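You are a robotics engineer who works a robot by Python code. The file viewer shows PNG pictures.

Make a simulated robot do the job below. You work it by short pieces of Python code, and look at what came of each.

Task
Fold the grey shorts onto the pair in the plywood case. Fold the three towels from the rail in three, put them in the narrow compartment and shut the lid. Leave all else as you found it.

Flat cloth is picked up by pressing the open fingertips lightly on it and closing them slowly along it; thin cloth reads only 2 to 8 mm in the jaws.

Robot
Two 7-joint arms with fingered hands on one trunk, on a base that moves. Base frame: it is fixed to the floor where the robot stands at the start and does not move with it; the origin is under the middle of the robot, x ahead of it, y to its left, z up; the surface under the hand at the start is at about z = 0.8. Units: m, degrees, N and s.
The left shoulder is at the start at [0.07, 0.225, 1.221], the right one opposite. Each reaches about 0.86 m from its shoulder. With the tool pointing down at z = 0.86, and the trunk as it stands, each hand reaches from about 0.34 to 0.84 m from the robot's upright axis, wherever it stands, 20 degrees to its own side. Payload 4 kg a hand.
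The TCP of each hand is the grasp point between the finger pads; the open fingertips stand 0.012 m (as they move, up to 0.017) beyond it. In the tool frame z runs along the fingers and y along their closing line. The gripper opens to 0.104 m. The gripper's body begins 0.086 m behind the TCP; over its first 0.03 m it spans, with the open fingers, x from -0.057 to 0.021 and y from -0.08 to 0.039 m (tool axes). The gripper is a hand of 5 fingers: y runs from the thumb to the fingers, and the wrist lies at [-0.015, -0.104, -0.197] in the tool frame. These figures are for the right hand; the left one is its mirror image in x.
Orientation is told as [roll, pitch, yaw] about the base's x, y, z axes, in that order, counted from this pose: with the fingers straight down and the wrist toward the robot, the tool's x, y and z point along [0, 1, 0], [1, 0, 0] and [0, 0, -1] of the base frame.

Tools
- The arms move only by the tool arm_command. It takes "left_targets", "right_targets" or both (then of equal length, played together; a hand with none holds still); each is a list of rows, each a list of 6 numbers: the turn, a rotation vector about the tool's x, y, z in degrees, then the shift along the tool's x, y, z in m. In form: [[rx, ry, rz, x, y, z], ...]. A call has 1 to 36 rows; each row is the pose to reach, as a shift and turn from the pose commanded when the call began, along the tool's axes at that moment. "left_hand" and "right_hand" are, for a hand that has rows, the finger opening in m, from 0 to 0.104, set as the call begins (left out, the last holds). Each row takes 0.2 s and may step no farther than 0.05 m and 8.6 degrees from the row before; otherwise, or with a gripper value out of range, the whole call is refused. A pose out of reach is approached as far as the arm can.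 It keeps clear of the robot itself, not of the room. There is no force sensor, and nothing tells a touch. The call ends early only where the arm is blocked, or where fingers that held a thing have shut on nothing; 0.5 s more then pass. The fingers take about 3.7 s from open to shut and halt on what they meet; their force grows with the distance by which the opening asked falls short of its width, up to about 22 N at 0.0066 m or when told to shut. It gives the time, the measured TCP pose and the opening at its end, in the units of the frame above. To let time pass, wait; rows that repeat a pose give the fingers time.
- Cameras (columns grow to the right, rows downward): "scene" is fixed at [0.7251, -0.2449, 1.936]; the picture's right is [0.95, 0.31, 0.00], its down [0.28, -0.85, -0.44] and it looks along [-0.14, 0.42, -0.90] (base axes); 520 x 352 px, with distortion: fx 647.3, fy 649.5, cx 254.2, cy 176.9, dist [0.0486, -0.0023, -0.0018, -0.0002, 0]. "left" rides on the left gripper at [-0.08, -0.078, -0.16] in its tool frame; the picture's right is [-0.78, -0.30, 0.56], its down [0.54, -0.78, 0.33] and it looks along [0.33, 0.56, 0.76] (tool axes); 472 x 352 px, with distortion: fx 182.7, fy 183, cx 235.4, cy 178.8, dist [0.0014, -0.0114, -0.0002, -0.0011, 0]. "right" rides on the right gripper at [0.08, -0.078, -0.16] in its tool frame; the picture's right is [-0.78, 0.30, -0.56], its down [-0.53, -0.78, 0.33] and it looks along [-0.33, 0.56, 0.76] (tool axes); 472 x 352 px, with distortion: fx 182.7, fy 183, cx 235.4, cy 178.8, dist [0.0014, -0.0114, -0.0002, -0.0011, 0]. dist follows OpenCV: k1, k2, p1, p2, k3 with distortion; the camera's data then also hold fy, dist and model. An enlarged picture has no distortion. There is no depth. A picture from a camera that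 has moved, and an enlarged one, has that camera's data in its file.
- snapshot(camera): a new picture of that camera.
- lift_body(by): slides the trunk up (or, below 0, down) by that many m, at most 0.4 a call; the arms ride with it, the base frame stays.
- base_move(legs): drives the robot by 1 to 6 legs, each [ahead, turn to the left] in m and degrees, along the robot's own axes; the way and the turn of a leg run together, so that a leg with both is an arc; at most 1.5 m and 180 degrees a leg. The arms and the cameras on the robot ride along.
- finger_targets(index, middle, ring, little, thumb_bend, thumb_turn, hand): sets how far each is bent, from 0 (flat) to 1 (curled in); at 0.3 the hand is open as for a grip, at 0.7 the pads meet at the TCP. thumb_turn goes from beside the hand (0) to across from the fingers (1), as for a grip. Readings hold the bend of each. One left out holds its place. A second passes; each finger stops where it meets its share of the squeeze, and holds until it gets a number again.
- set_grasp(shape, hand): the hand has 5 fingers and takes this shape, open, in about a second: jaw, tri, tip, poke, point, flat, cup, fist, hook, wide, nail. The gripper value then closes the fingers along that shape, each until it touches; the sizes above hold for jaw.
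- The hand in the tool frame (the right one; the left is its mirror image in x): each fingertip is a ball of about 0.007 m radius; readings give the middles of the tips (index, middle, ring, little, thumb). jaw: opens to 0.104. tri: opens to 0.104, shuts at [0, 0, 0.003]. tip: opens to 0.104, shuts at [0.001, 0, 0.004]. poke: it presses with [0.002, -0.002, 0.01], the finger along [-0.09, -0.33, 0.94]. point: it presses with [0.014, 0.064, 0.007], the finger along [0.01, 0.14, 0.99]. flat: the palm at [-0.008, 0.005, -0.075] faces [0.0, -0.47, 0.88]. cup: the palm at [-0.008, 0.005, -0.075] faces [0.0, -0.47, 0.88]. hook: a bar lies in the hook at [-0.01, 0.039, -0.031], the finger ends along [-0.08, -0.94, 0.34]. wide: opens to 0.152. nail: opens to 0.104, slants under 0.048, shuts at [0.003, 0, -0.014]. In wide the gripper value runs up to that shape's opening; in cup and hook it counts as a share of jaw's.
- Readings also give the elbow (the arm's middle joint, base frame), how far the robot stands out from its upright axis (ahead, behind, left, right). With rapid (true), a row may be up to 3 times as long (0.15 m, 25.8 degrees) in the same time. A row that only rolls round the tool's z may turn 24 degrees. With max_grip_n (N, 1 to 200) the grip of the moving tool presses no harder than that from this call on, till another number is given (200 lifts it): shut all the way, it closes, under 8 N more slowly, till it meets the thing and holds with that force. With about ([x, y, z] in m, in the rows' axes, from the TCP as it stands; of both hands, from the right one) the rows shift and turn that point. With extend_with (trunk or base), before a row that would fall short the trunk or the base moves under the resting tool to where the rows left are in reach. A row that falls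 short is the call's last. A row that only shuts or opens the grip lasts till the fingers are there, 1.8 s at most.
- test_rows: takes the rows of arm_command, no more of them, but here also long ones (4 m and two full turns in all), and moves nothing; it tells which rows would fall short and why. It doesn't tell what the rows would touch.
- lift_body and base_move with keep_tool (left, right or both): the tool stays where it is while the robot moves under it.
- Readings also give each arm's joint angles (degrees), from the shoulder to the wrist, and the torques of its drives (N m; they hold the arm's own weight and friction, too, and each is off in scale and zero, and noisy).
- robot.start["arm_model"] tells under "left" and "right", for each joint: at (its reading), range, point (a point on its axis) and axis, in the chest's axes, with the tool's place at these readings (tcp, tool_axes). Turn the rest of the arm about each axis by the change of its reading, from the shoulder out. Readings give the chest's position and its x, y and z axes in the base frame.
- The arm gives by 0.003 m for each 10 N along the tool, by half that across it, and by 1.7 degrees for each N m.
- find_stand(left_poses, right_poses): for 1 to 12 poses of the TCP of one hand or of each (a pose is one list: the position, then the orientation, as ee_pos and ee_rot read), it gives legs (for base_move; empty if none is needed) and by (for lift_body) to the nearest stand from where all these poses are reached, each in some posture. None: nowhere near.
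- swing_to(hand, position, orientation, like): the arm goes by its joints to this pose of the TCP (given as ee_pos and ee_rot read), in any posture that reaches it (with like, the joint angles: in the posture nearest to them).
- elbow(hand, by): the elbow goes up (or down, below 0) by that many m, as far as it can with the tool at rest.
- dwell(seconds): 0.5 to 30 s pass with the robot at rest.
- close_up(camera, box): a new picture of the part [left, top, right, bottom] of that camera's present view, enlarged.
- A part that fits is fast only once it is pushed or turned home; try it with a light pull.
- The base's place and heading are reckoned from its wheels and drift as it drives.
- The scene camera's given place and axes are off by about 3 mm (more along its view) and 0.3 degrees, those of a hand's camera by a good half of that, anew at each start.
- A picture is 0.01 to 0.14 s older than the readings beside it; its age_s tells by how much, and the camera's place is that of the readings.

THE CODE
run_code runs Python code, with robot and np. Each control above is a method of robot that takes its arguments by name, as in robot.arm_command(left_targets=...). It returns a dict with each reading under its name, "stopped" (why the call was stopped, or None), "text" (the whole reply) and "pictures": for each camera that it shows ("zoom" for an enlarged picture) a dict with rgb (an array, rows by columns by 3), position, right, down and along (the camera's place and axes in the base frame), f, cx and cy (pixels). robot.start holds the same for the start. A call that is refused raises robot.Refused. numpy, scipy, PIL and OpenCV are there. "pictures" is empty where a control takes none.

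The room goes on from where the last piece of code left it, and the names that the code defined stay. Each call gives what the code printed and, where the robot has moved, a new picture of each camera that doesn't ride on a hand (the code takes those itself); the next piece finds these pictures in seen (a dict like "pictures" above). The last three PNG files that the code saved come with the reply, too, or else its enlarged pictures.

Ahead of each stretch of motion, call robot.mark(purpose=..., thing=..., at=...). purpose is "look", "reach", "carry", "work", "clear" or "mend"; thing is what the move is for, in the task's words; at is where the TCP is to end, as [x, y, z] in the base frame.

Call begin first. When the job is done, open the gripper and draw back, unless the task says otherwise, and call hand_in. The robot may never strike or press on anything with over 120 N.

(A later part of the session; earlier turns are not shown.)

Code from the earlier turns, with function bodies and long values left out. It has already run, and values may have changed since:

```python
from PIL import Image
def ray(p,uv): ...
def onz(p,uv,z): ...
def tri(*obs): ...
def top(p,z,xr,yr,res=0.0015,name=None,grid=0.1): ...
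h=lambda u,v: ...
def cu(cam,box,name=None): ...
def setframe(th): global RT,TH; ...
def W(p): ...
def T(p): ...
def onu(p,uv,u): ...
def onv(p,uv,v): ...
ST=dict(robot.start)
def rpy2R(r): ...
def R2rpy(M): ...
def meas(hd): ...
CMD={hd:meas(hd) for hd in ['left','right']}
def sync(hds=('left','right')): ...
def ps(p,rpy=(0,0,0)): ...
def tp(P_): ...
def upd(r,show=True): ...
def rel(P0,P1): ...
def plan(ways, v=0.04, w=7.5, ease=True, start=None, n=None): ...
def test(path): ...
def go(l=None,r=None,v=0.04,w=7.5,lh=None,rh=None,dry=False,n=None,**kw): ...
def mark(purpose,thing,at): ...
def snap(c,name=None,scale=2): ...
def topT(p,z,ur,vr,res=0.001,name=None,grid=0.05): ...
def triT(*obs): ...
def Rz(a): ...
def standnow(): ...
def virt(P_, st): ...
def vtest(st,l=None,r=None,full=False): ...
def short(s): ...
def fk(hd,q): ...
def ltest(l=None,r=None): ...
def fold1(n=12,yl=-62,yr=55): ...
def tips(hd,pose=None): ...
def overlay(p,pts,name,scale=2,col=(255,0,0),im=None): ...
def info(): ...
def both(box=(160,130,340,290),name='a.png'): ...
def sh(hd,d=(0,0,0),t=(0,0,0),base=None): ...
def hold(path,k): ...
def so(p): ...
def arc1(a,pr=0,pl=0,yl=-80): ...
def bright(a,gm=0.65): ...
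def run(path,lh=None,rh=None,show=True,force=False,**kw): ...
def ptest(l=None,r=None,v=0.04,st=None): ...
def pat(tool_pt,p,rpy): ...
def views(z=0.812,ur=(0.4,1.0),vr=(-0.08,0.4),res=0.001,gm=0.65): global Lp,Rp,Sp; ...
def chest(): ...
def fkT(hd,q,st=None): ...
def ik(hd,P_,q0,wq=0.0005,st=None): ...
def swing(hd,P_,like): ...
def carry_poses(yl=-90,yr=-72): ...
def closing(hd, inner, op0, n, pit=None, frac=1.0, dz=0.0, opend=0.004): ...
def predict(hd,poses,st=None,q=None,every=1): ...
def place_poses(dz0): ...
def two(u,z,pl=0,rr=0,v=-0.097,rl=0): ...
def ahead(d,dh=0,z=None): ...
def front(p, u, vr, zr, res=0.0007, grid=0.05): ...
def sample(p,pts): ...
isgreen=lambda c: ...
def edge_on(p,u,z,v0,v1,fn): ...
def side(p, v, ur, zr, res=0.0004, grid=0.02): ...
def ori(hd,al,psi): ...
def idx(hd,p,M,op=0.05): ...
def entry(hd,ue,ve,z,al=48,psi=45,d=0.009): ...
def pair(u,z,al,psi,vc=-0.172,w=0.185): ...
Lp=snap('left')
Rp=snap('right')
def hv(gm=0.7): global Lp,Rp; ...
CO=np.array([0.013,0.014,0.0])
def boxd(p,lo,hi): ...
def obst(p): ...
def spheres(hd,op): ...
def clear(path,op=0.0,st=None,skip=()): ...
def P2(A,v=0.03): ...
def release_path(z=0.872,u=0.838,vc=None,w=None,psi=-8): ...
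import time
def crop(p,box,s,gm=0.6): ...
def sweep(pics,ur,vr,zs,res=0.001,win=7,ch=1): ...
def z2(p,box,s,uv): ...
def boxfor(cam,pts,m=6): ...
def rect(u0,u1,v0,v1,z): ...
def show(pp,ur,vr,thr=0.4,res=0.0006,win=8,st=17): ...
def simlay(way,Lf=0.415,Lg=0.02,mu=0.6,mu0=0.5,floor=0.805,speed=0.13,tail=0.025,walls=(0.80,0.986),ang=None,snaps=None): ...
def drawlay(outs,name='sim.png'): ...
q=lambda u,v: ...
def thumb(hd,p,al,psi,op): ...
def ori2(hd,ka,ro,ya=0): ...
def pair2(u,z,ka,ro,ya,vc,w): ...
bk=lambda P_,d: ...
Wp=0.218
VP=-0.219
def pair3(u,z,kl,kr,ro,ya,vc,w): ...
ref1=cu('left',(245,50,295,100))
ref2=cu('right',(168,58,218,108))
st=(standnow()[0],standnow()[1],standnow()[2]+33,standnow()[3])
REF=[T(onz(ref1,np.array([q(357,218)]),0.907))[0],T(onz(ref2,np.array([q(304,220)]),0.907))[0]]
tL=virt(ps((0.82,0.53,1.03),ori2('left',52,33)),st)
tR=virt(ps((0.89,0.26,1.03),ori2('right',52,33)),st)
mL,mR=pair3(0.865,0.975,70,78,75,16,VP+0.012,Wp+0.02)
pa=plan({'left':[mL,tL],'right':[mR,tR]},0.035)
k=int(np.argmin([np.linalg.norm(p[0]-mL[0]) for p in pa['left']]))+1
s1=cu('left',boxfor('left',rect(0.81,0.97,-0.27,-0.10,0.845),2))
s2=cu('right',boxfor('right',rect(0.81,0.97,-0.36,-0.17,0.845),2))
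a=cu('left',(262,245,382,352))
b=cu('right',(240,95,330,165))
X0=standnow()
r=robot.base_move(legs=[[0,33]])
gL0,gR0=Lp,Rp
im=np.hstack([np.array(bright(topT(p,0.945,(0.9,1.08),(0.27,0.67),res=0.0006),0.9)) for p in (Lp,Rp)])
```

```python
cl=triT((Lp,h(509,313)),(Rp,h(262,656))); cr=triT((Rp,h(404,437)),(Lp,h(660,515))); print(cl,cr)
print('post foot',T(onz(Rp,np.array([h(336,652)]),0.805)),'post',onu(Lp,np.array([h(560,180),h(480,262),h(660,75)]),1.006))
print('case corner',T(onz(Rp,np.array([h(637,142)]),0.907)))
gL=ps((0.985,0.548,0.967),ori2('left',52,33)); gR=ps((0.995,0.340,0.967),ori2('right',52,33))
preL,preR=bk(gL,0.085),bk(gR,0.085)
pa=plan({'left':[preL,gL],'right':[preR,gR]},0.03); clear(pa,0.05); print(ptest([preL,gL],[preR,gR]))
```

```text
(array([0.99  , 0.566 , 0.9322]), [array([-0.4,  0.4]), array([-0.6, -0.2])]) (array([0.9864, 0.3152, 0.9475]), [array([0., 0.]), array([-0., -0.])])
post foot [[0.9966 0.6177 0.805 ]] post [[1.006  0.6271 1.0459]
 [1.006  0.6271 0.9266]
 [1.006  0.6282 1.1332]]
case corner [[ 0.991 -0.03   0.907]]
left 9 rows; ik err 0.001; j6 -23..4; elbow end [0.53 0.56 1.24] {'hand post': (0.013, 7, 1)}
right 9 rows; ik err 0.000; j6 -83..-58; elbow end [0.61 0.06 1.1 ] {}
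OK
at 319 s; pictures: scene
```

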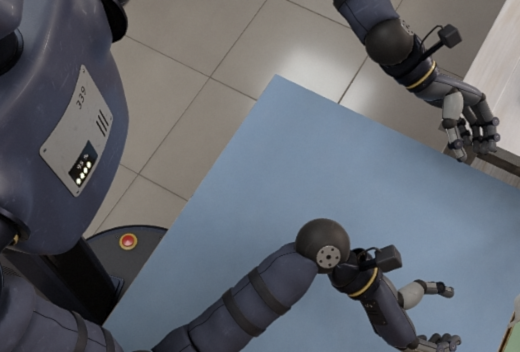

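```python
CO0=CO.copy(); CO=CO0+np.array([-0.005,-0.009,0])
for ka,ro in ((52,33),(62,36),(66,40)):
    gL=ps((0.987,0.547,0.962),ori2('left',ka,ro)); preL=bk(gL,0.08)
    pa=plan({'left':[preL,gL]},0.03); print(ka,ro); clear(pa,0.044); predict('left',[preL,gL]); print(ptest([preL,gL]))
```

```text
52 33
left 9 rows; ik err 0.001; j6 -23..5; elbow end [0.54 0.56 1.24] {'hand post': (0.005, 7, 1)}
   l [0.93 0.6  1.  ] elb [0.45 0.62 1.2 ] wr [0.74 0.63 1.1 ] [ 62.  45. -79.  60.  78. -16.  90.] e0.006
   l [0.99 0.55 0.96] elb [0.5  0.56 1.18] wr [0.79 0.59 1.07] [ 62.  30. -78.  44.  82. -14.  82.] e0.001
OK
62 36
left 8 rows; ik err 0.000; j6 -26..-22; elbow end [0.51 0.57 1.2 ] {'hand post': (0.01, 6, 1)}
   l [0.93 0.58 1.  ] elb [0.45 0.63 1.22] wr [0.74 0.58 1.12] [ 67.  46. -87.  71.  35. -27. 139.] e0.001
   l [0.99 0.55 0.96] elb [0.51 0.57 1.19] wr [0.8  0.55 1.08] [ 66.  31. -88.  52.  35. -22. 137.] e0.000
OK
66 40
left 8 rows; ik err 0.000; j6 -36..-27; elbow end [0.52 0.56 1.2 ] {'hand post': (0.012, 6, 1)}
   l [0.93 0.58 1.01] elb [0.46 0.62 1.22] wr [0.75 0.56 1.14] [ 69.  45. -86.  73.  35. -37. 138.] e0.001
   l [0.99 0.55 0.96] elb [0.52 0.56 1.2 ] wr [0.81 0.53 1.09] [ 67.  30. -87.  53.  35. -30. 136.] e0.000
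OK
at 319 s; pictures: scene
```

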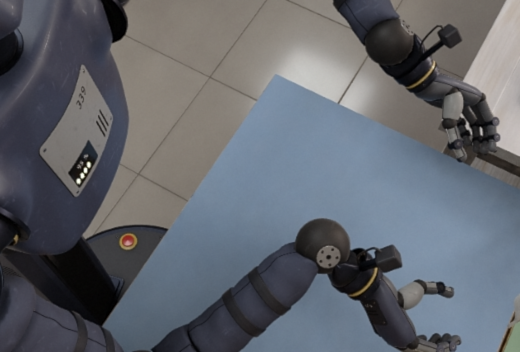

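```python
gL=ps((0.987,0.546,0.962),ori2('left',58,36)); gR=ps((0.993,0.337,0.968),ori2('right',52,33))
preL=sh('left',(0,-0.012,0),base=bk(gL,0.08)); preR=bk(gR,0.075)
mark('reach','grey towel',(0.99,0.44,0.965))
r=go(l=[preL],r=[preR],v=0.035,lh=0.046); hv()
im=np.hstack([np.array(bright(topT(p,0.945,(0.9,1.08),(0.27,0.67),res=0.0006),0.9)) for p in (Lp,Rp)]); Image.fromarray(im).save('t2.png')
```

```text
t 320.4 stopped None base [0.291, 0.0564, 2.0] chest z 1.3131
  left [0.9316 0.5765 1.0023] [-58.5  18.1  63. ] open 0.0462 q [69.7, 46.2, -91.3, 69.4, 43.0, -21.5, 133.3] elb [0.45 0.63 1.23]
  right [0.943  0.2912 1.    ] [ 62.8  19.6 -56.8] open 0.049 q [35.6, -2.2, -44.6, 76.3, -25.0, -72.4, 150.8] elb [ 0.59 -0.01  1.05]
at 320 s; pictures: scene, left.png, right.png, t2.png
```

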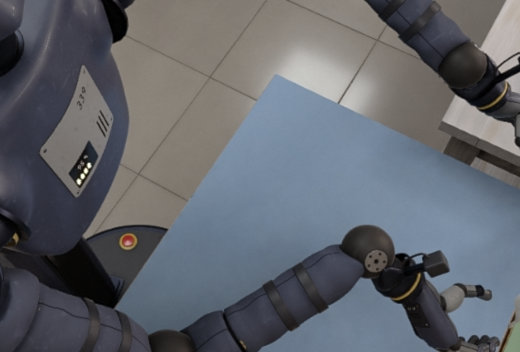

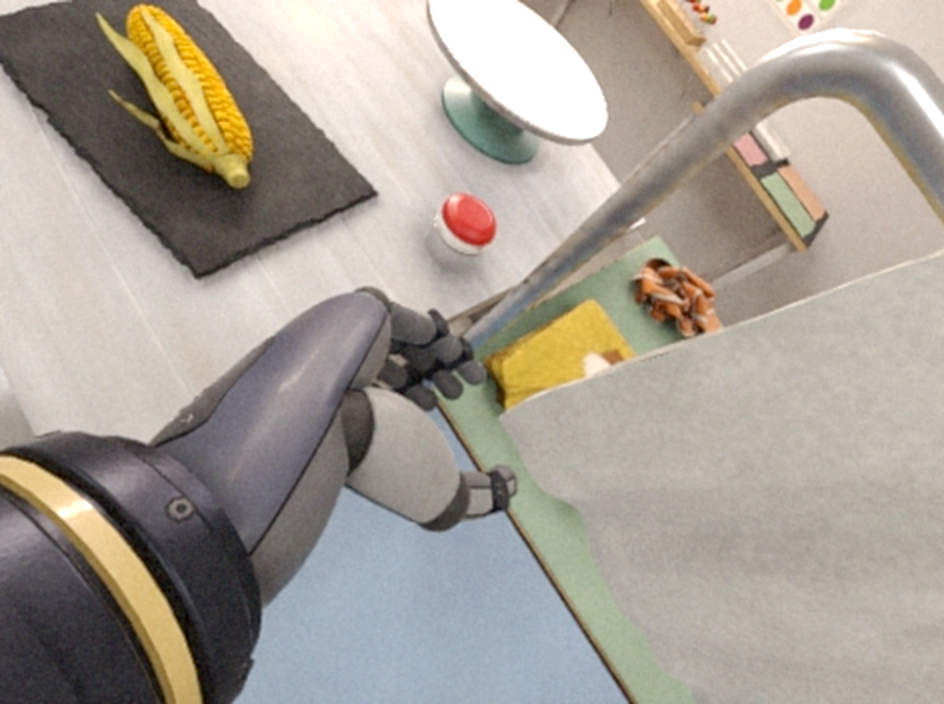

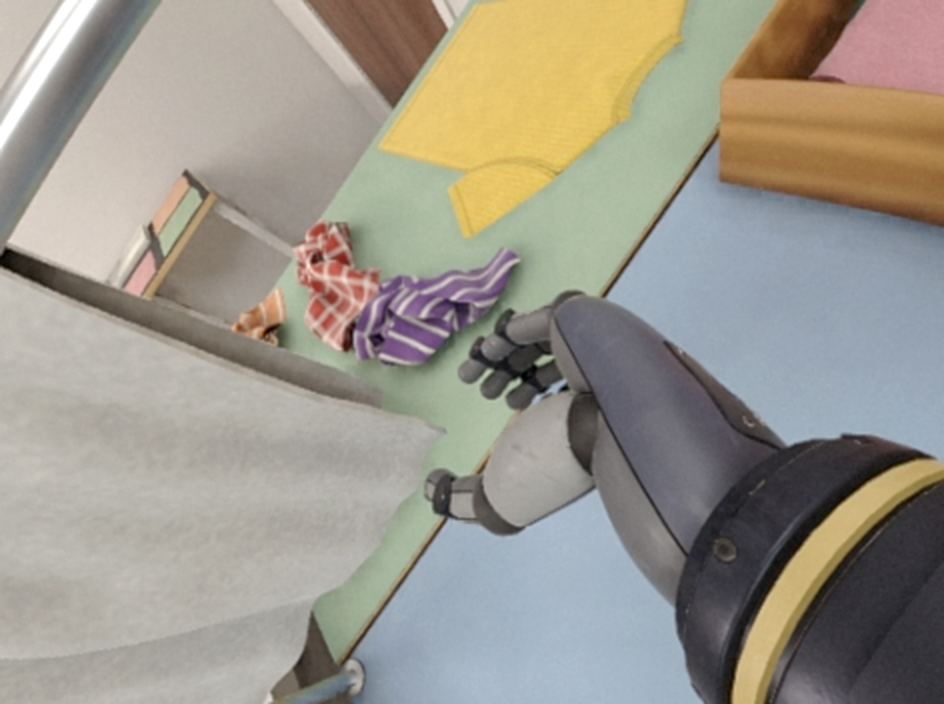

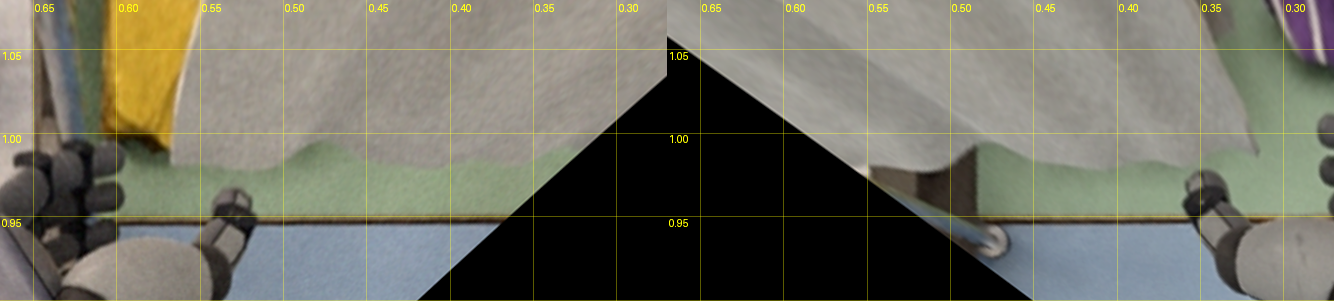

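```python
cl=triT((Lp,h(498,416)),(gL0,h(509,313))); cr=triT((Rp,h(445,431)),(gR0,h(404,437)),(gL0,h(660,515))); print(cl,cr)
# post: intersect the vertical planes through its centre line in two pictures
def az(p,uv):
    o=T(p['position']); d=T(ray(p,np.array([uv])))[0]; return o[:2],d[:2]/np.linalg.norm(d[:2])
o1,d1=az(Lp,h(612,217)); o2,d2=az(gR0,h(250,682)); o3,d3=az(gL0,h(560,180))
A_=np.array([[d[1],-d[0]] for d in (d1,d2,d3)]); b_=np.array([d[1]*o[0]-d[0]*o[1] for o,d in ((o1,d1),(o2,d2),(o3,d3))]); post=np.linalg.lstsq(A_,b_,rcond=None)[0]; print('post',post,A_@post-b_)
gL=ps((0.989,cl[0][1]-0.021,0.9655),ori2('left',58,36)); gR=ps((0.995,cr[0][1]+0.022,0.968),ori2('right',52,33))
S_=spheres('left',0.046)
for P_ in plan({'left':[gL]},0.02)['left']:
    c=T(P_[0])+S_[:,:3]@(RT.T@P_[1]).T; print((np.linalg.norm(c[:,:2]-post,axis=1)-S_[:,3]-0.008).min().round(3),end=' ')
```

```text
(array([0.9901, 0.5665, 0.9335]), [array([0.2, 0.1]), array([-0.2, -0.1])]) (array([0.9864, 0.3153, 0.9476]), [array([ 0., -0.]), array([-0.,  0.]), array([-0., -0.])])
post [1.0021 0.6261] [-0. -0.  0.]
0.036 0.025 0.018 0.014 0.011
at 320 s; pictures: none, as the robot has not moved
```

```python
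gL=ps((0.995,0.5445,0.956),ori2('left',61,36)); gR=ps((0.995,0.3375,0.9695),ori2('right',52,33))
S_=spheres('left',0.04)
cls=[]
for P_ in plan({'left':[gL]},0.02)['left']:
    c=T(P_[0])+S_[:,:3]@(RT.T@P_[1]).T; cls.append((np.linalg.norm(c[:,:2]-post,axis=1)-S_[:,3]-0.008).min())
print(np.round(cls,3)); assert min(cls)>0.006
r=go(l=[gL],r=[gR],v=0.018,lh=0.04)
a=cu('left',(180,140,320,280)); b=cu('right',(150,140,290,280))
Image.fromarray(np.hstack([np.array(bright(p['rgb'],0.8).resize((700,520))) for p in (a,b)])).save('a.png')
```

```text
[0.038 0.029 0.021 0.018 0.013 0.012]
t 322.0 stopped None base [0.291, 0.0564, 2.0] chest z 1.313
  left [0.9945 0.5448 0.956 ] [-57.6  16.7  65.8] open 0.0401 q [66.9, 28.8, -90.9, 47.1, 40.7, -18.8, 134.1] elb [0.52 0.56 1.2 ]
  right [0.9938 0.3382 0.9696] [ 62.8  19.6 -56.8] open 0.049 q [53.2, -6.6, -64.0, 46.7, -11.7, -61.7, 168.8] elb [0.64 0.04 1.12]
at 323 s; pictures: scene, a.png
```

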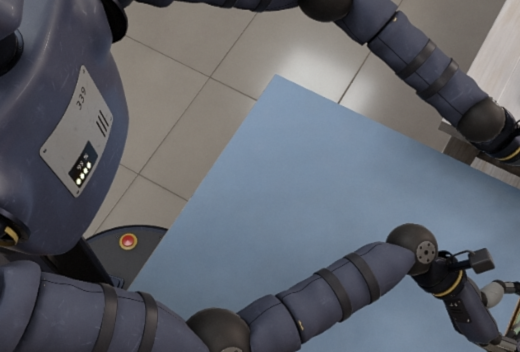

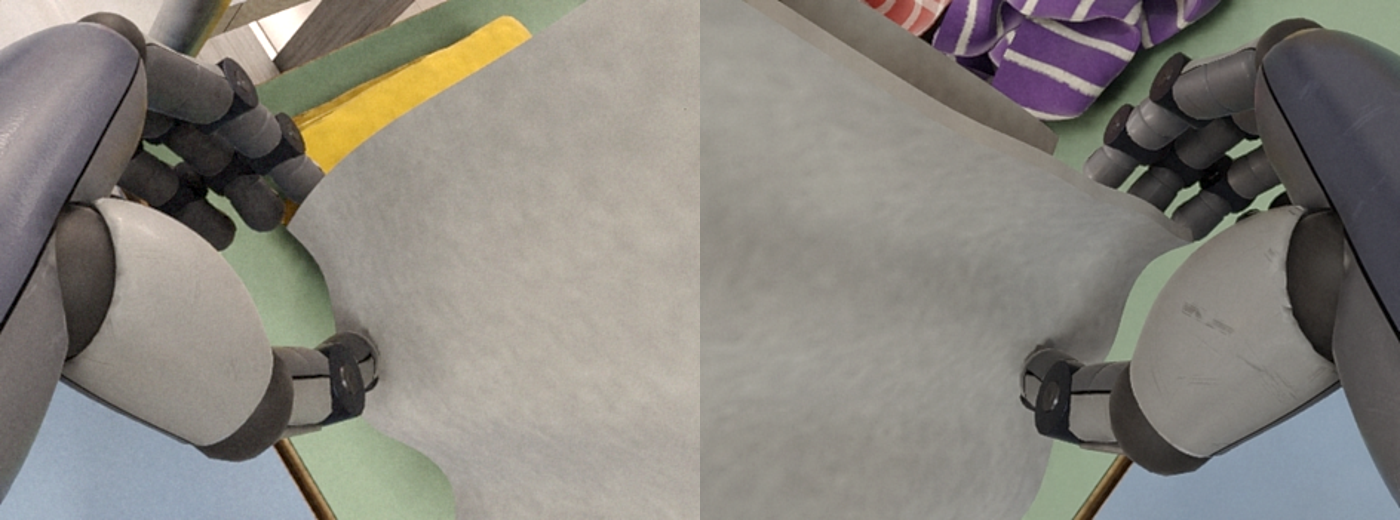

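```python
sc=lambda u,v:((u+.5)*472/700-.5,(v+.5)*351/520-.5)
for z in (0.9335,0.945): print(z,T(onz(a,np.array([sc(285,228),sc(318,265),sc(335,325),sc(360,420),sc(450,490)]),z)).round(3).tolist())
print(T(tips('left')).round(3).tolist())
hv()
```

```text
0.9335 [[1.008, 0.56, 0.934], [1.011, 0.544, 0.934], [1.005, 0.525, 0.934], [0.995, 0.498, 0.934], [1.009, 0.464, 0.934]]
0.945 [[1.001, 0.559, 0.945], [1.004, 0.545, 0.945], [0.998, 0.527, 0.945], [0.989, 0.502, 0.945], [1.002, 0.47, 0.945]]
[[1.012, 0.566, 0.951], [1.001, 0.567, 0.938], [0.99, 0.57, 0.926], [0.973, 0.576, 0.919], [0.986, 0.519, 0.962]]
at 323 s; pictures: left.png, right.png
```

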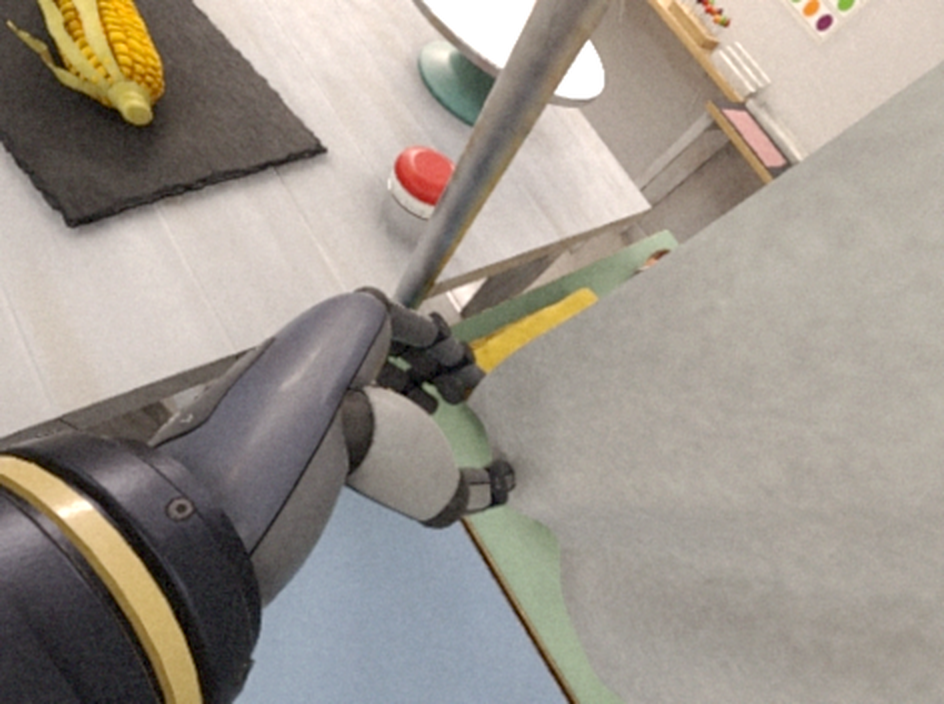

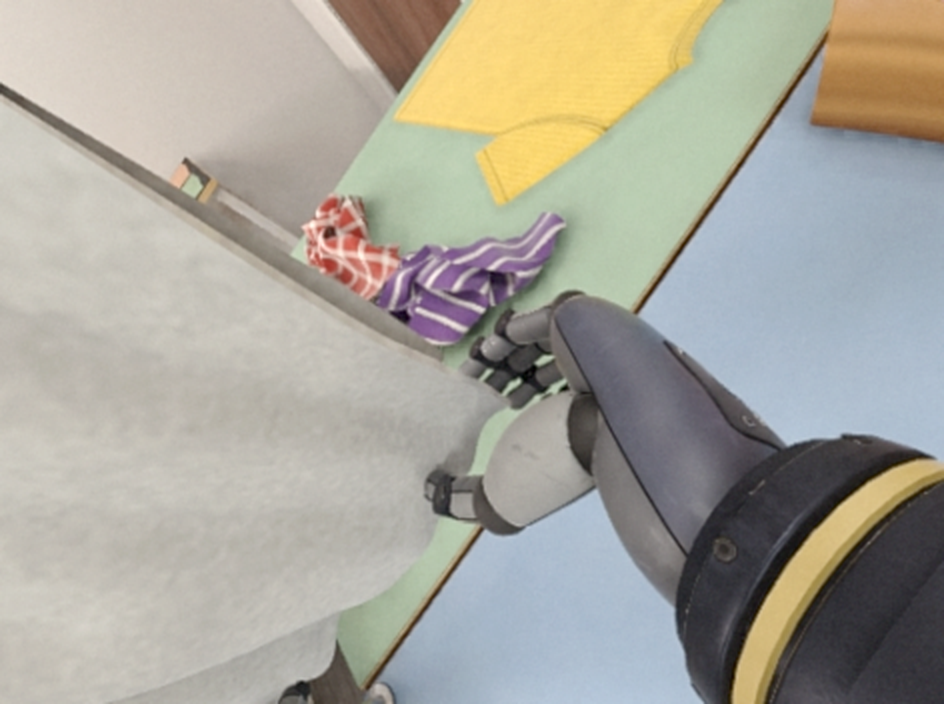

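```python
gL=ps((0.989,0.5445,0.967),ori2('left',53,35)); S_=spheres('left',0.04)
c=T(gL[0])+S_[:,:3]@(RT.T@gL[1]).T; d=(np.linalg.norm(c[:,:2]-post,axis=1)-S_[:,3]-0.008).min(); print(d); assert d>0.006
r=go(l=[gL],v=0.008,w=4)
a=cu('left',(180,140,320,280)); bright(a['rgb'],0.8).resize((944,704)).save('a.png')
```

```text
0.010367834714611834
t 324.0 stopped None base [0.291, 0.0564, 2.0] chest z 1.313
  left [0.9886 0.5446 0.9668] [-60.9  20.   58.4] open 0.0401 q [72.6, 30.3, -104.5, 45.5, 84.7, -7.9, 101.6] elb [0.52 0.57 1.22]
  right [0.9944 0.3375 0.9694] [ 62.7  19.6 -56.8] open 0.049 q [53.2, -6.5, -63.9, 46.6, -11.7, -61.7, 168.7] elb [0.64 0.04 1.12]
at 324 s; pictures: scene, a.png
```

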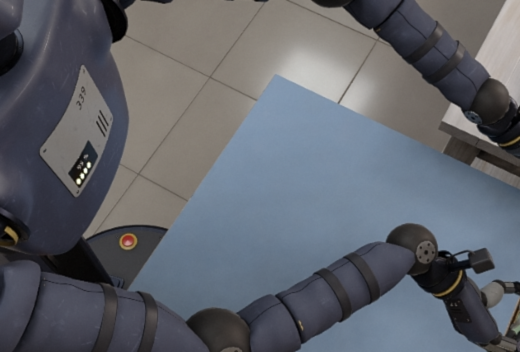

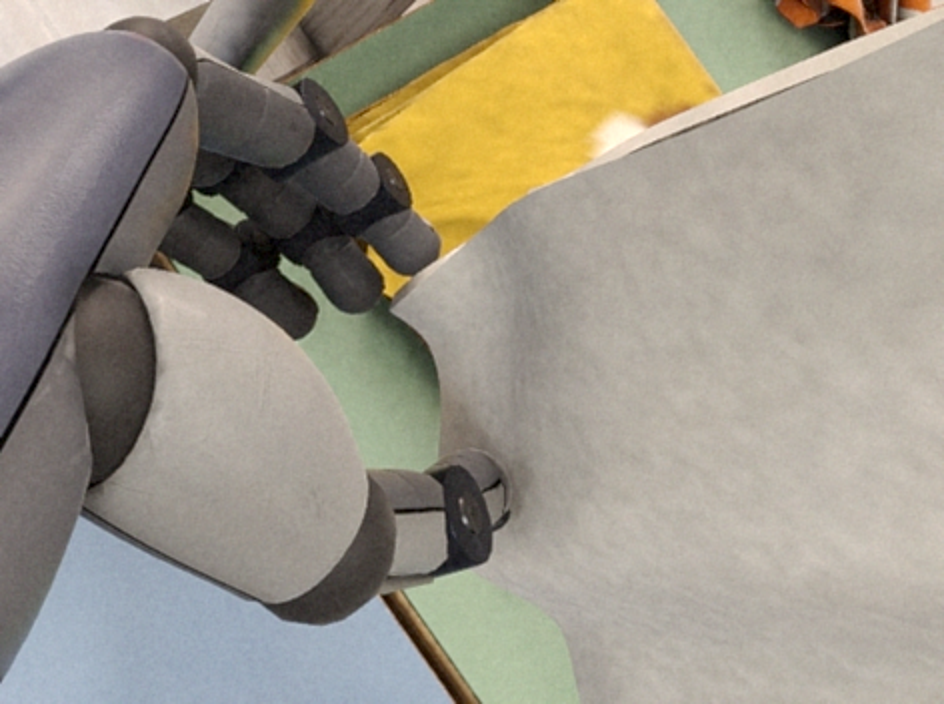

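```python
mark('mend','grey towel',(0.95,0.556,0.975))
r=go(l=[ps((0.95,0.555,0.972),ori2('left',58,36))],v=0.015,lh=0.05)
a=cu('left',(180,140,320,280)); bright(a['rgb'],0.8).resize((944,704)).save('a.png'); hv()
```

```text
t 325.2 stopped None base [0.291, 0.0564, 2.0] chest z 1.3136
  left [0.9497 0.5554 0.9718] [-58.3  18.   63.2] open 0.0483 q [65.9, 40.0, -88.9, 63.0, 38.3, -20.8, 135.8] elb [0.47 0.6  1.21]
  right [0.9942 0.3376 0.9695] [ 62.8  19.6 -56.8] open 0.049 q [53.2, -6.6, -63.9, 46.5, -11.7, -61.6, 168.8] elb [0.64 0.04 1.12]
at 326 s; pictures: scene, a.png, left.png, right.png
```

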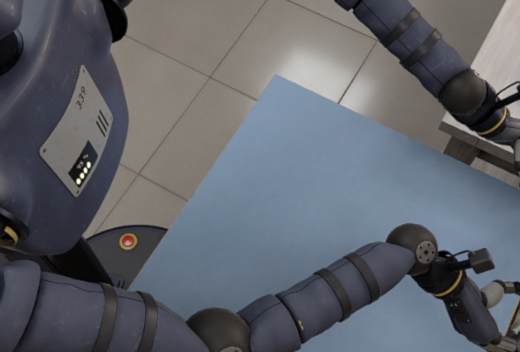

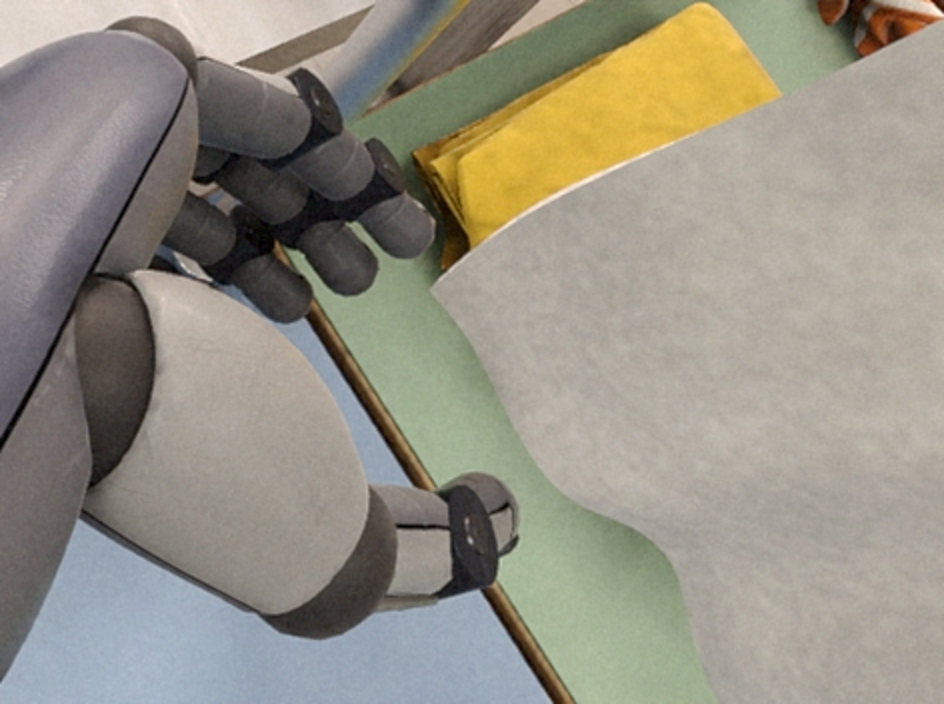

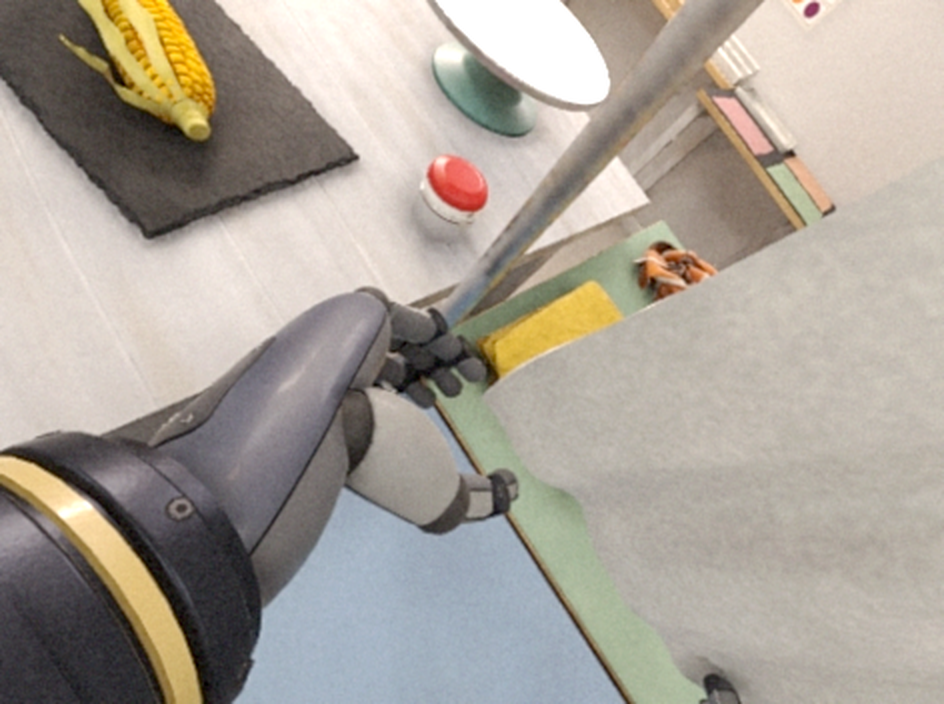

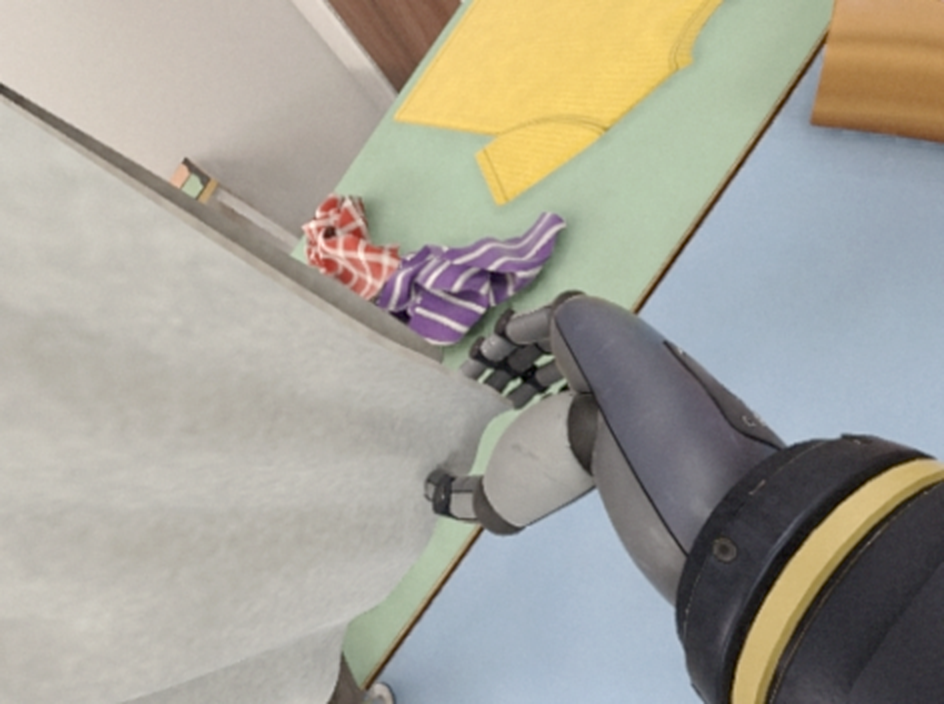

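```python
print(triT((a,h(431,290)),(gL0,h(509,313))),triT((a,h(431,290)),(gR0,h(262,656))))
for z in (0.9335,0.945): print(z,T(onz(a,np.array([h(431,290),h(490,375),h(545,475),h(665,550)]),z)).round(3).tolist())
print('notch',triT((a,h(665,550)),(gR0,h(298,583))), triT((a,h(665,550)),(Rp,h(345,627))))
crop(gR0,(110,280,190,352),8,0.9).save('b.png')
```

```text
(array([0.982 , 0.5659, 0.9416]), [array([-0.2, -0.1]), array([0. , 0.1])]) (array([0.9887, 0.5653, 0.9316]), [array([ 0.3, -0.2]), array([0.1, 0.1])])
0.9335 [[0.987, 0.565, 0.934], [0.988, 0.538, 0.934], [0.986, 0.509, 0.934], [1.005, 0.472, 0.934]]
0.945 [[0.98, 0.566, 0.945], [0.981, 0.54, 0.945], [0.978, 0.512, 0.945], [0.996, 0.477, 0.945]]
notch (array([0.9929, 0.479 , 0.9471]), [array([-2.7,  1.5]), array([-0.7, -0.5])]) (array([0.9946, 0.4786, 0.9474]), [array([-0.1,  0. ]), array([-0., -0.])])
at 326 s; pictures: b.png
```

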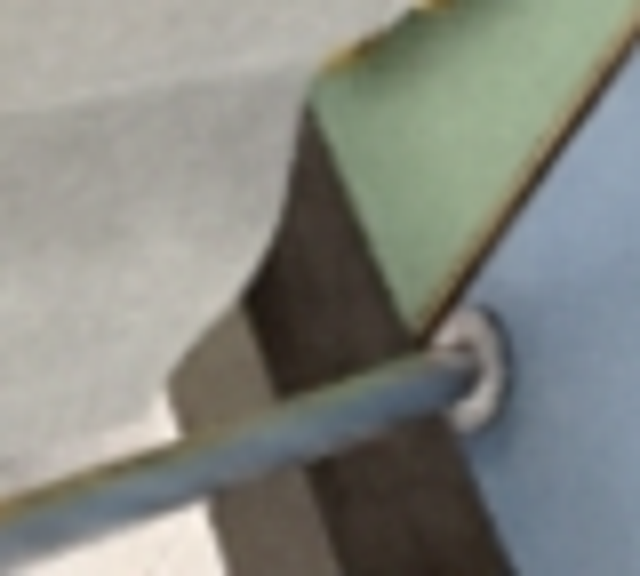

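```python
def chk(way,op):
    S_=spheres('left',op); pa=plan({'left':way},0.007,4); out=[]
    for P_ in pa['left']:
        c=T(P_[0])+S_[:,:3]@(RT.T@P_[1]).T; out.append([(np.linalg.norm(c[:,:2]-post,axis=1)-S_[:,3]-0.008).min(),c[0,0],c[0,1],c[16,0],c[16,1]])
    print(np.round(out,3)); return pa
way=[ps((0.968,0.556,0.971),ori2('left',58,33)),ps((0.981,0.549,0.968),ori2('left',55,33)),ps((0.987,0.543,0.967),ori2('left',52,33))]
pa=chk(way,0.049); print(ptest(way)); predict('left',way)
```

```text
[[0.028 0.974 0.58  0.942 0.527]
 [0.023 0.981 0.581 0.949 0.528]
 [0.018 0.988 0.581 0.956 0.528]
 [0.015 0.994 0.578 0.961 0.526]
 [0.013 1.    0.574 0.966 0.523]
 [0.011 1.006 0.569 0.971 0.519]
 [0.011 1.009 0.565 0.973 0.516]]
OK
   l [0.97 0.56 0.97] elb [0.49 0.59 1.2 ] wr [0.77 0.57 1.08] [ 65.  37. -87.  57.  36. -17. 136.] e0.000
   l [0.98 0.55 0.97] elb [0.51 0.58 1.21] wr [0.79 0.58 1.08] [  70.   33. -100.   50.   50.   -9.  132.] e0.002
   l [0.99 0.54 0.97] elb [0.51 0.57 1.2 ] wr [0.79 0.58 1.07] [ 68.  31. -93.  46.  83.  -9.  94.] e0.007
at 326 s; pictures: scene
```

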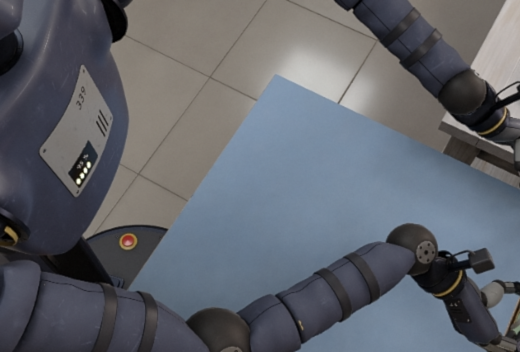

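```python
mark('reach','grey towel',(0.987,0.543,0.967))
r=run(pa)
a=cu('left',(180,140,320,280)); bright(a['rgb'],0.8).resize((944,704)).save('a.png')
```

```text
t 328.2 stopped None base [0.291, 0.0564, 2.0] chest z 1.3136
  left [0.9871 0.5427 0.967 ] [-62.9  19.6  57. ] open 0.0483 q [78.5, 28.1, -123.4, 45.8, 73.8, 1.8, 128.0] elb [0.53 0.56 1.24]
  right [0.9944 0.3374 0.9695] [ 62.8  19.6 -56.8] open 0.049 q [53.2, -6.6, -63.9, 46.5, -11.7, -61.6, 168.8] elb [0.64 0.04 1.12]
at 328 s; pictures: scene, a.png
```

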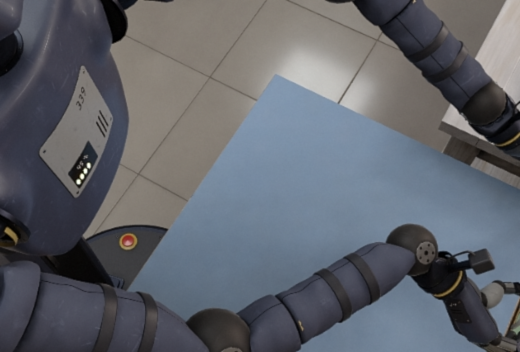

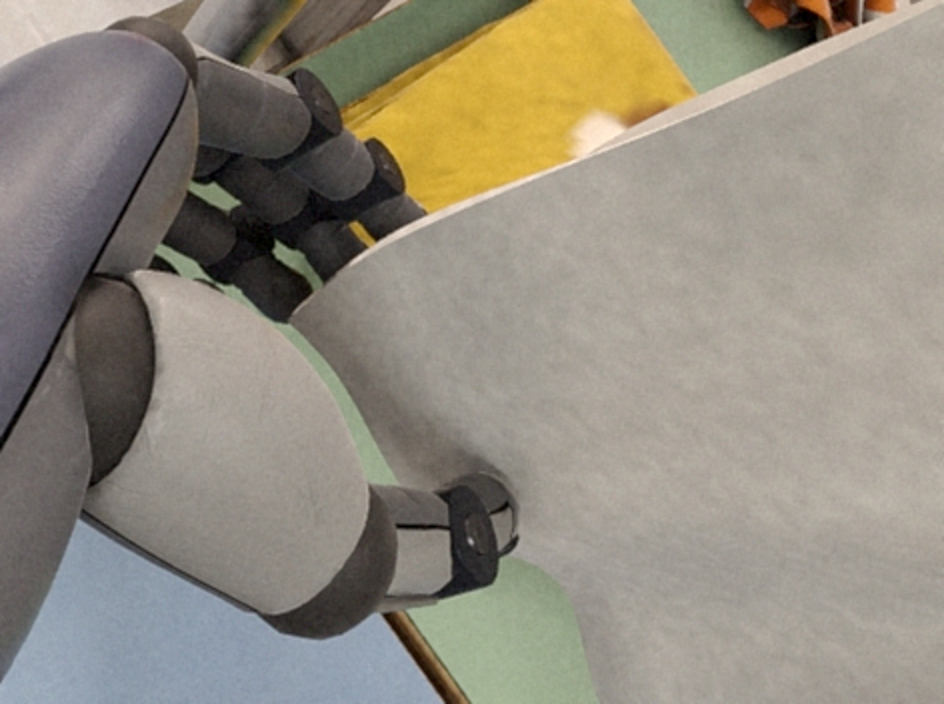

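```python
r=run({hd:[CMD[hd]] for hd in ('left','right')},lh=0,rh=0,show=False); info()
vg=0.439
X=[pair3(0.95,0.985,58,52,34,0,vg,0.21),pair3(0.905,1.04,58,52,30,0,vg-0.003,0.218)]
mark('carry','grey towel',(0.905,vg,1.04))
r=run(P2(X,0.025)); hv()
```

```text
left tips z [0.9682 0.9537 0.9444 0.935  0.9696] bend [0.67, 0.71, 0.72, 0.72, 0.7, 1.0] tq [18.61, 0.45, 4.76, -4.07, -0.11, 0.63, -0.11] dz [-0.0005  0.0004  0.    ]
right tips z [0.973  0.9569 0.947  0.9373 0.972 ] bend [0.7, 0.71, 0.72, 0.72, 0.7, 1.0] tq [16.6, -4.79, 2.88, 4.16, -0.85, 0.34, 0.08] dz [-0.0006  0.0002  0.    ]
t 334.0 stopped None base [0.291, 0.0564, 2.0] chest z 1.3131
  left [0.9037 0.545  1.041 ] [-64.1  15.4  61.4] open 0.0 q [57.3, 51.7, -72.4, 85.7, 25.8, -29.8, 140.7] elb [0.41 0.64 1.2 ]
  right [0.9043 0.3273 1.0403] [ 65.3  18.2 -55.9] open 0.0 q [48.6, 1.9, -66.7, 80.9, -13.2, -85.5, 166.8] elb [ 0.64 -0.01  1.1 ]
at 334 s; pictures: scene, left.png, right.png
```

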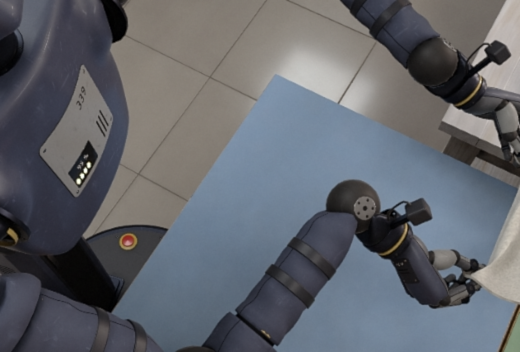

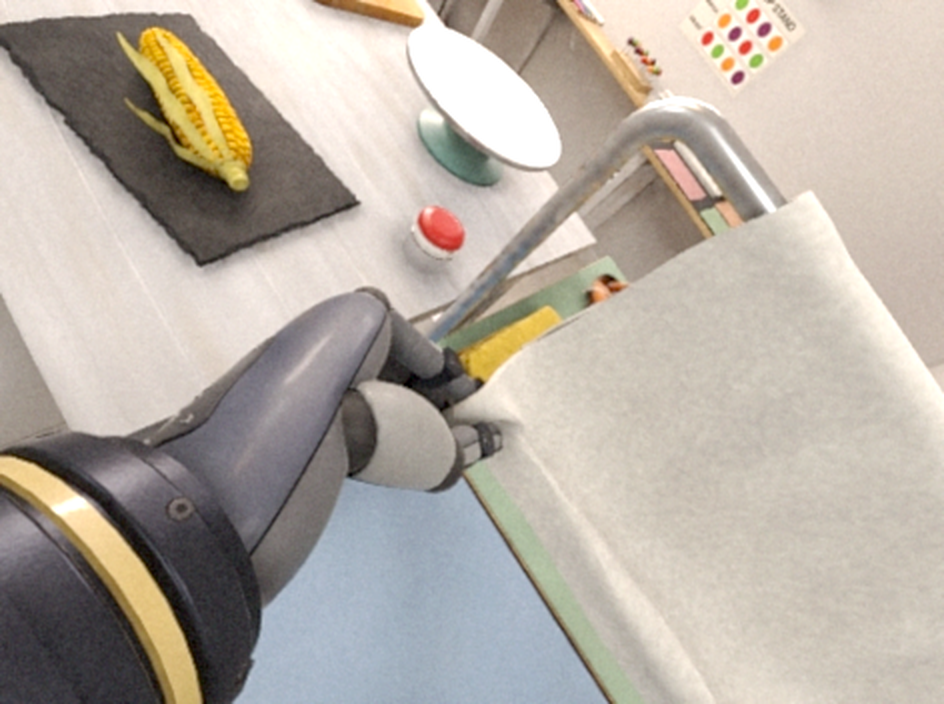

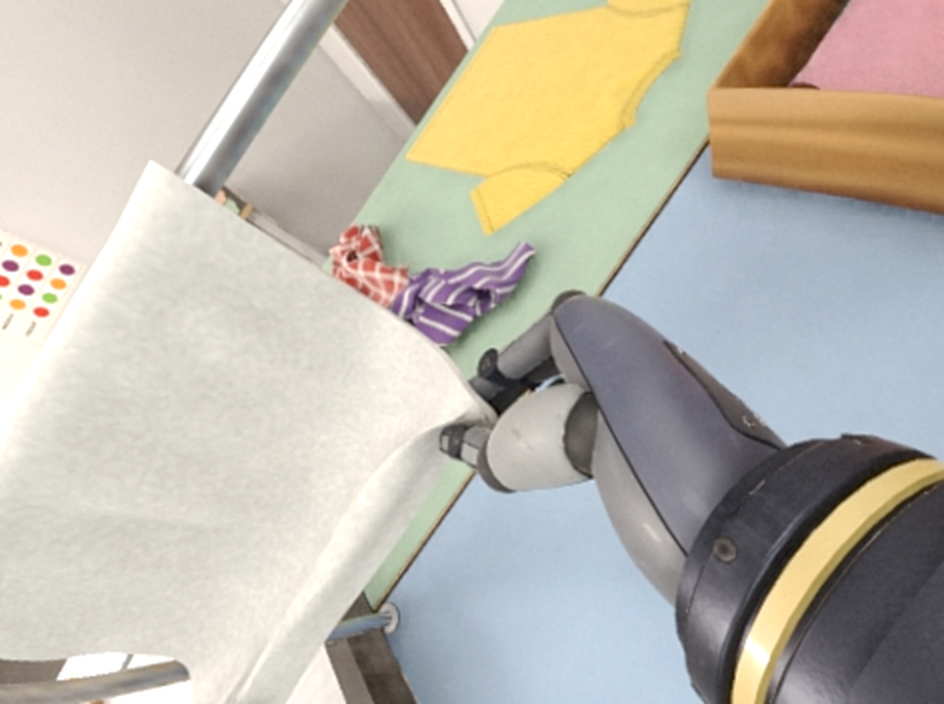

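```python
Wp=0.219
st0=(X0[0],X0[1],X0[2],standnow()[3])
mid=pair2(0.87,1.45,55,14,15,0.02,Wp); midv=(virt(mid[0],st0),virt(mid[1],st0)); print(tp(midv[0]),tp(midv[1]))
X=[pair3(0.875,1.2,56,52,18,5,vg-0.005,Wp),pair3(0.865,1.40,54,52,8,10,vg-0.012,Wp),pair2(0.845,1.53,52,5,10,vg-0.03,Wp)]
pa=P2(X,0.035); clear(pa); print(ptest([a_[0] for a_ in X+[midv]],[a_[1] for a_ in X+[midv]]))
mark('carry','grey towel',(0.83,0.352,1.45))
r=run(pa); hv()
```

```text
(array([0.7708, 0.4429, 1.45  ]), array([-78.4897,  -6.7247,  85.0181])) (array([0.8875, 0.2576, 1.45  ]), array([ 78.4897,  -6.7247, -20.6181]))
left 16 rows; ik err 0.000; j6 -41..-30; elbow end [0.39 0.67 1.34] {}
right 16 rows; ik err 0.000; j6 -108..-87; elbow end [0.71 0.02 1.33] {}
OK
t 337.7 stopped None base [0.291, 0.0564, 2.0] chest z 1.3113
  left [0.844  0.5183 1.5308] [-85.9  -6.8  51.7] open 0.0 q [98.8, 60.6, -63.5, 99.1, 56.5, -41.0, 118.3] elb [0.39 0.67 1.35]
  right [0.8455 0.2998 1.5303] [ 86.   -6.9 -51.4] open 0.0 q [91.4, -1.7, -53.2, 96.0, -8.8, -107.7, 133.2] elb [0.71 0.02 1.33]
at 338 s; pictures: scene, left.png, right.png
```

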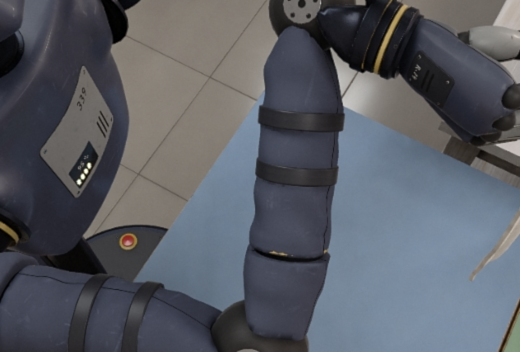

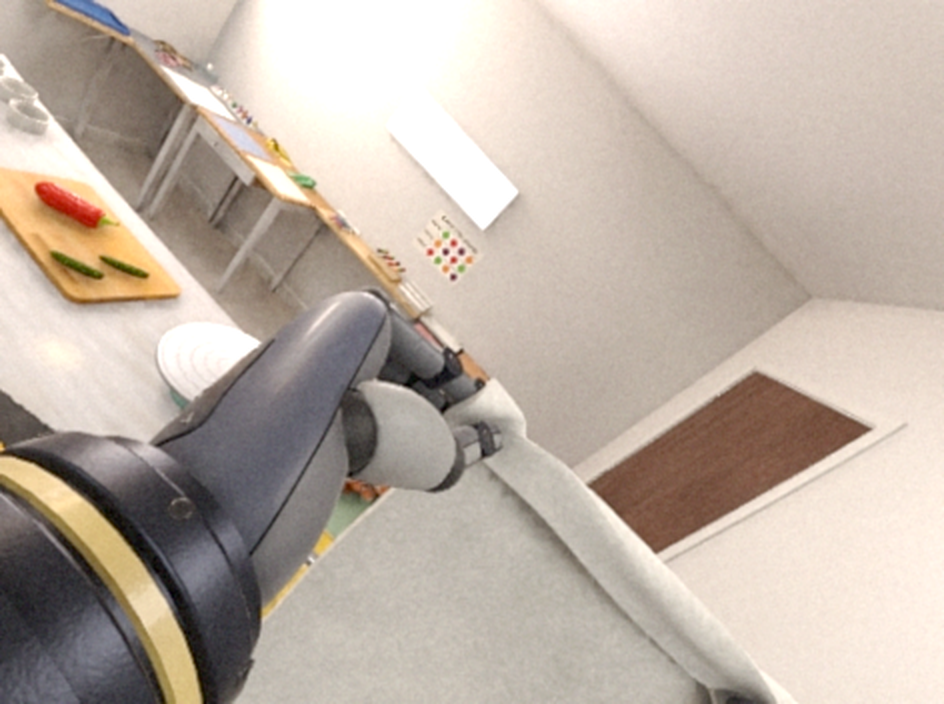

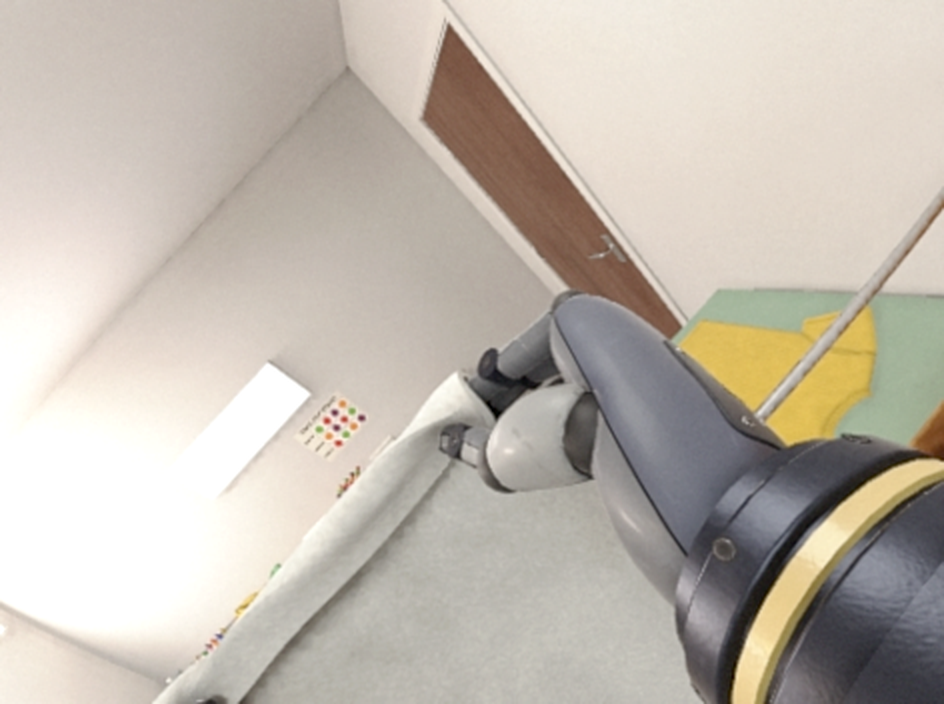

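```python
pa=P2([midv],0.03); r=run(pa)
z0=T(ST['right_elbow'])[2]
r=robot.elbow(hand='right',by=float(round(1.165-z0,3))); upd(r)
mark('carry','grey towel',(0.87,0.02,1.45))
r=robot.base_move(legs=[[0,float(round(X0[2]-standnow()[2]-0.4,1))]]); upd(r); time.sleep(1.0); hv(); print(standnow())
```

```text
t 343.6 stopped None base [0.291, 0.0564, 2.0] chest z 1.3124
  left [0.7693 0.4434 1.4507] [-78.8  -6.6  84.9] open 0.0 q [100.8, 46.5, -69.4, 128.5, 24.4, -106.6, 151.8] elb [0.46 0.63 1.36]
  right [0.8873 0.2588 1.4496] [ 78.6  -6.8 -20.6] open 0.0 q [74.5, 20.6, -41.4, 109.2, 20.4, -75.9, 119.0] elb [ 0.72 -0.11  1.24]
t 345.1 stopped None base [0.291, 0.0564, 2.0] chest z 1.3137
  left [0.7699 0.4432 1.4508] [-78.7  -6.7  84.8] open 0.0 q [100.6, 46.5, -69.4, 128.5, 24.4, -106.5, 151.8] elb [0.46 0.63 1.36]
  right [0.8874 0.2583 1.4499] [ 78.5  -6.7 -20.7] open 0.0 q [60.5, -4.3, -16.8, 109.3, 5.7, -83.0, 89.1] elb [0.68 0.02 1.17]
t 347.3 stopped None base [0.2989, 0.0586, -29.9] chest z 1.3137
  left [0.8676 0.1345 1.4505] [-78.7  -6.6  53.1] open 0.0 q [100.5, 46.5, -69.4, 128.5, 24.3, -106.5, 151.7] elb [0.7  0.46 1.36]
  right [ 0.8698 -0.0847  1.4501] [ 78.6  -6.8 -52.5] open 0.0 q [60.5, -4.2, -16.9, 109.3, 5.8, -82.8, 89.2] elb [ 0.56 -0.18  1.17]
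(np.float64(0.27978407418429607), np.float64(0.120399509271576), np.float64(-17.708610246551324), 1.3137)
at 349 s; pictures: scene, left.png, right.png
```

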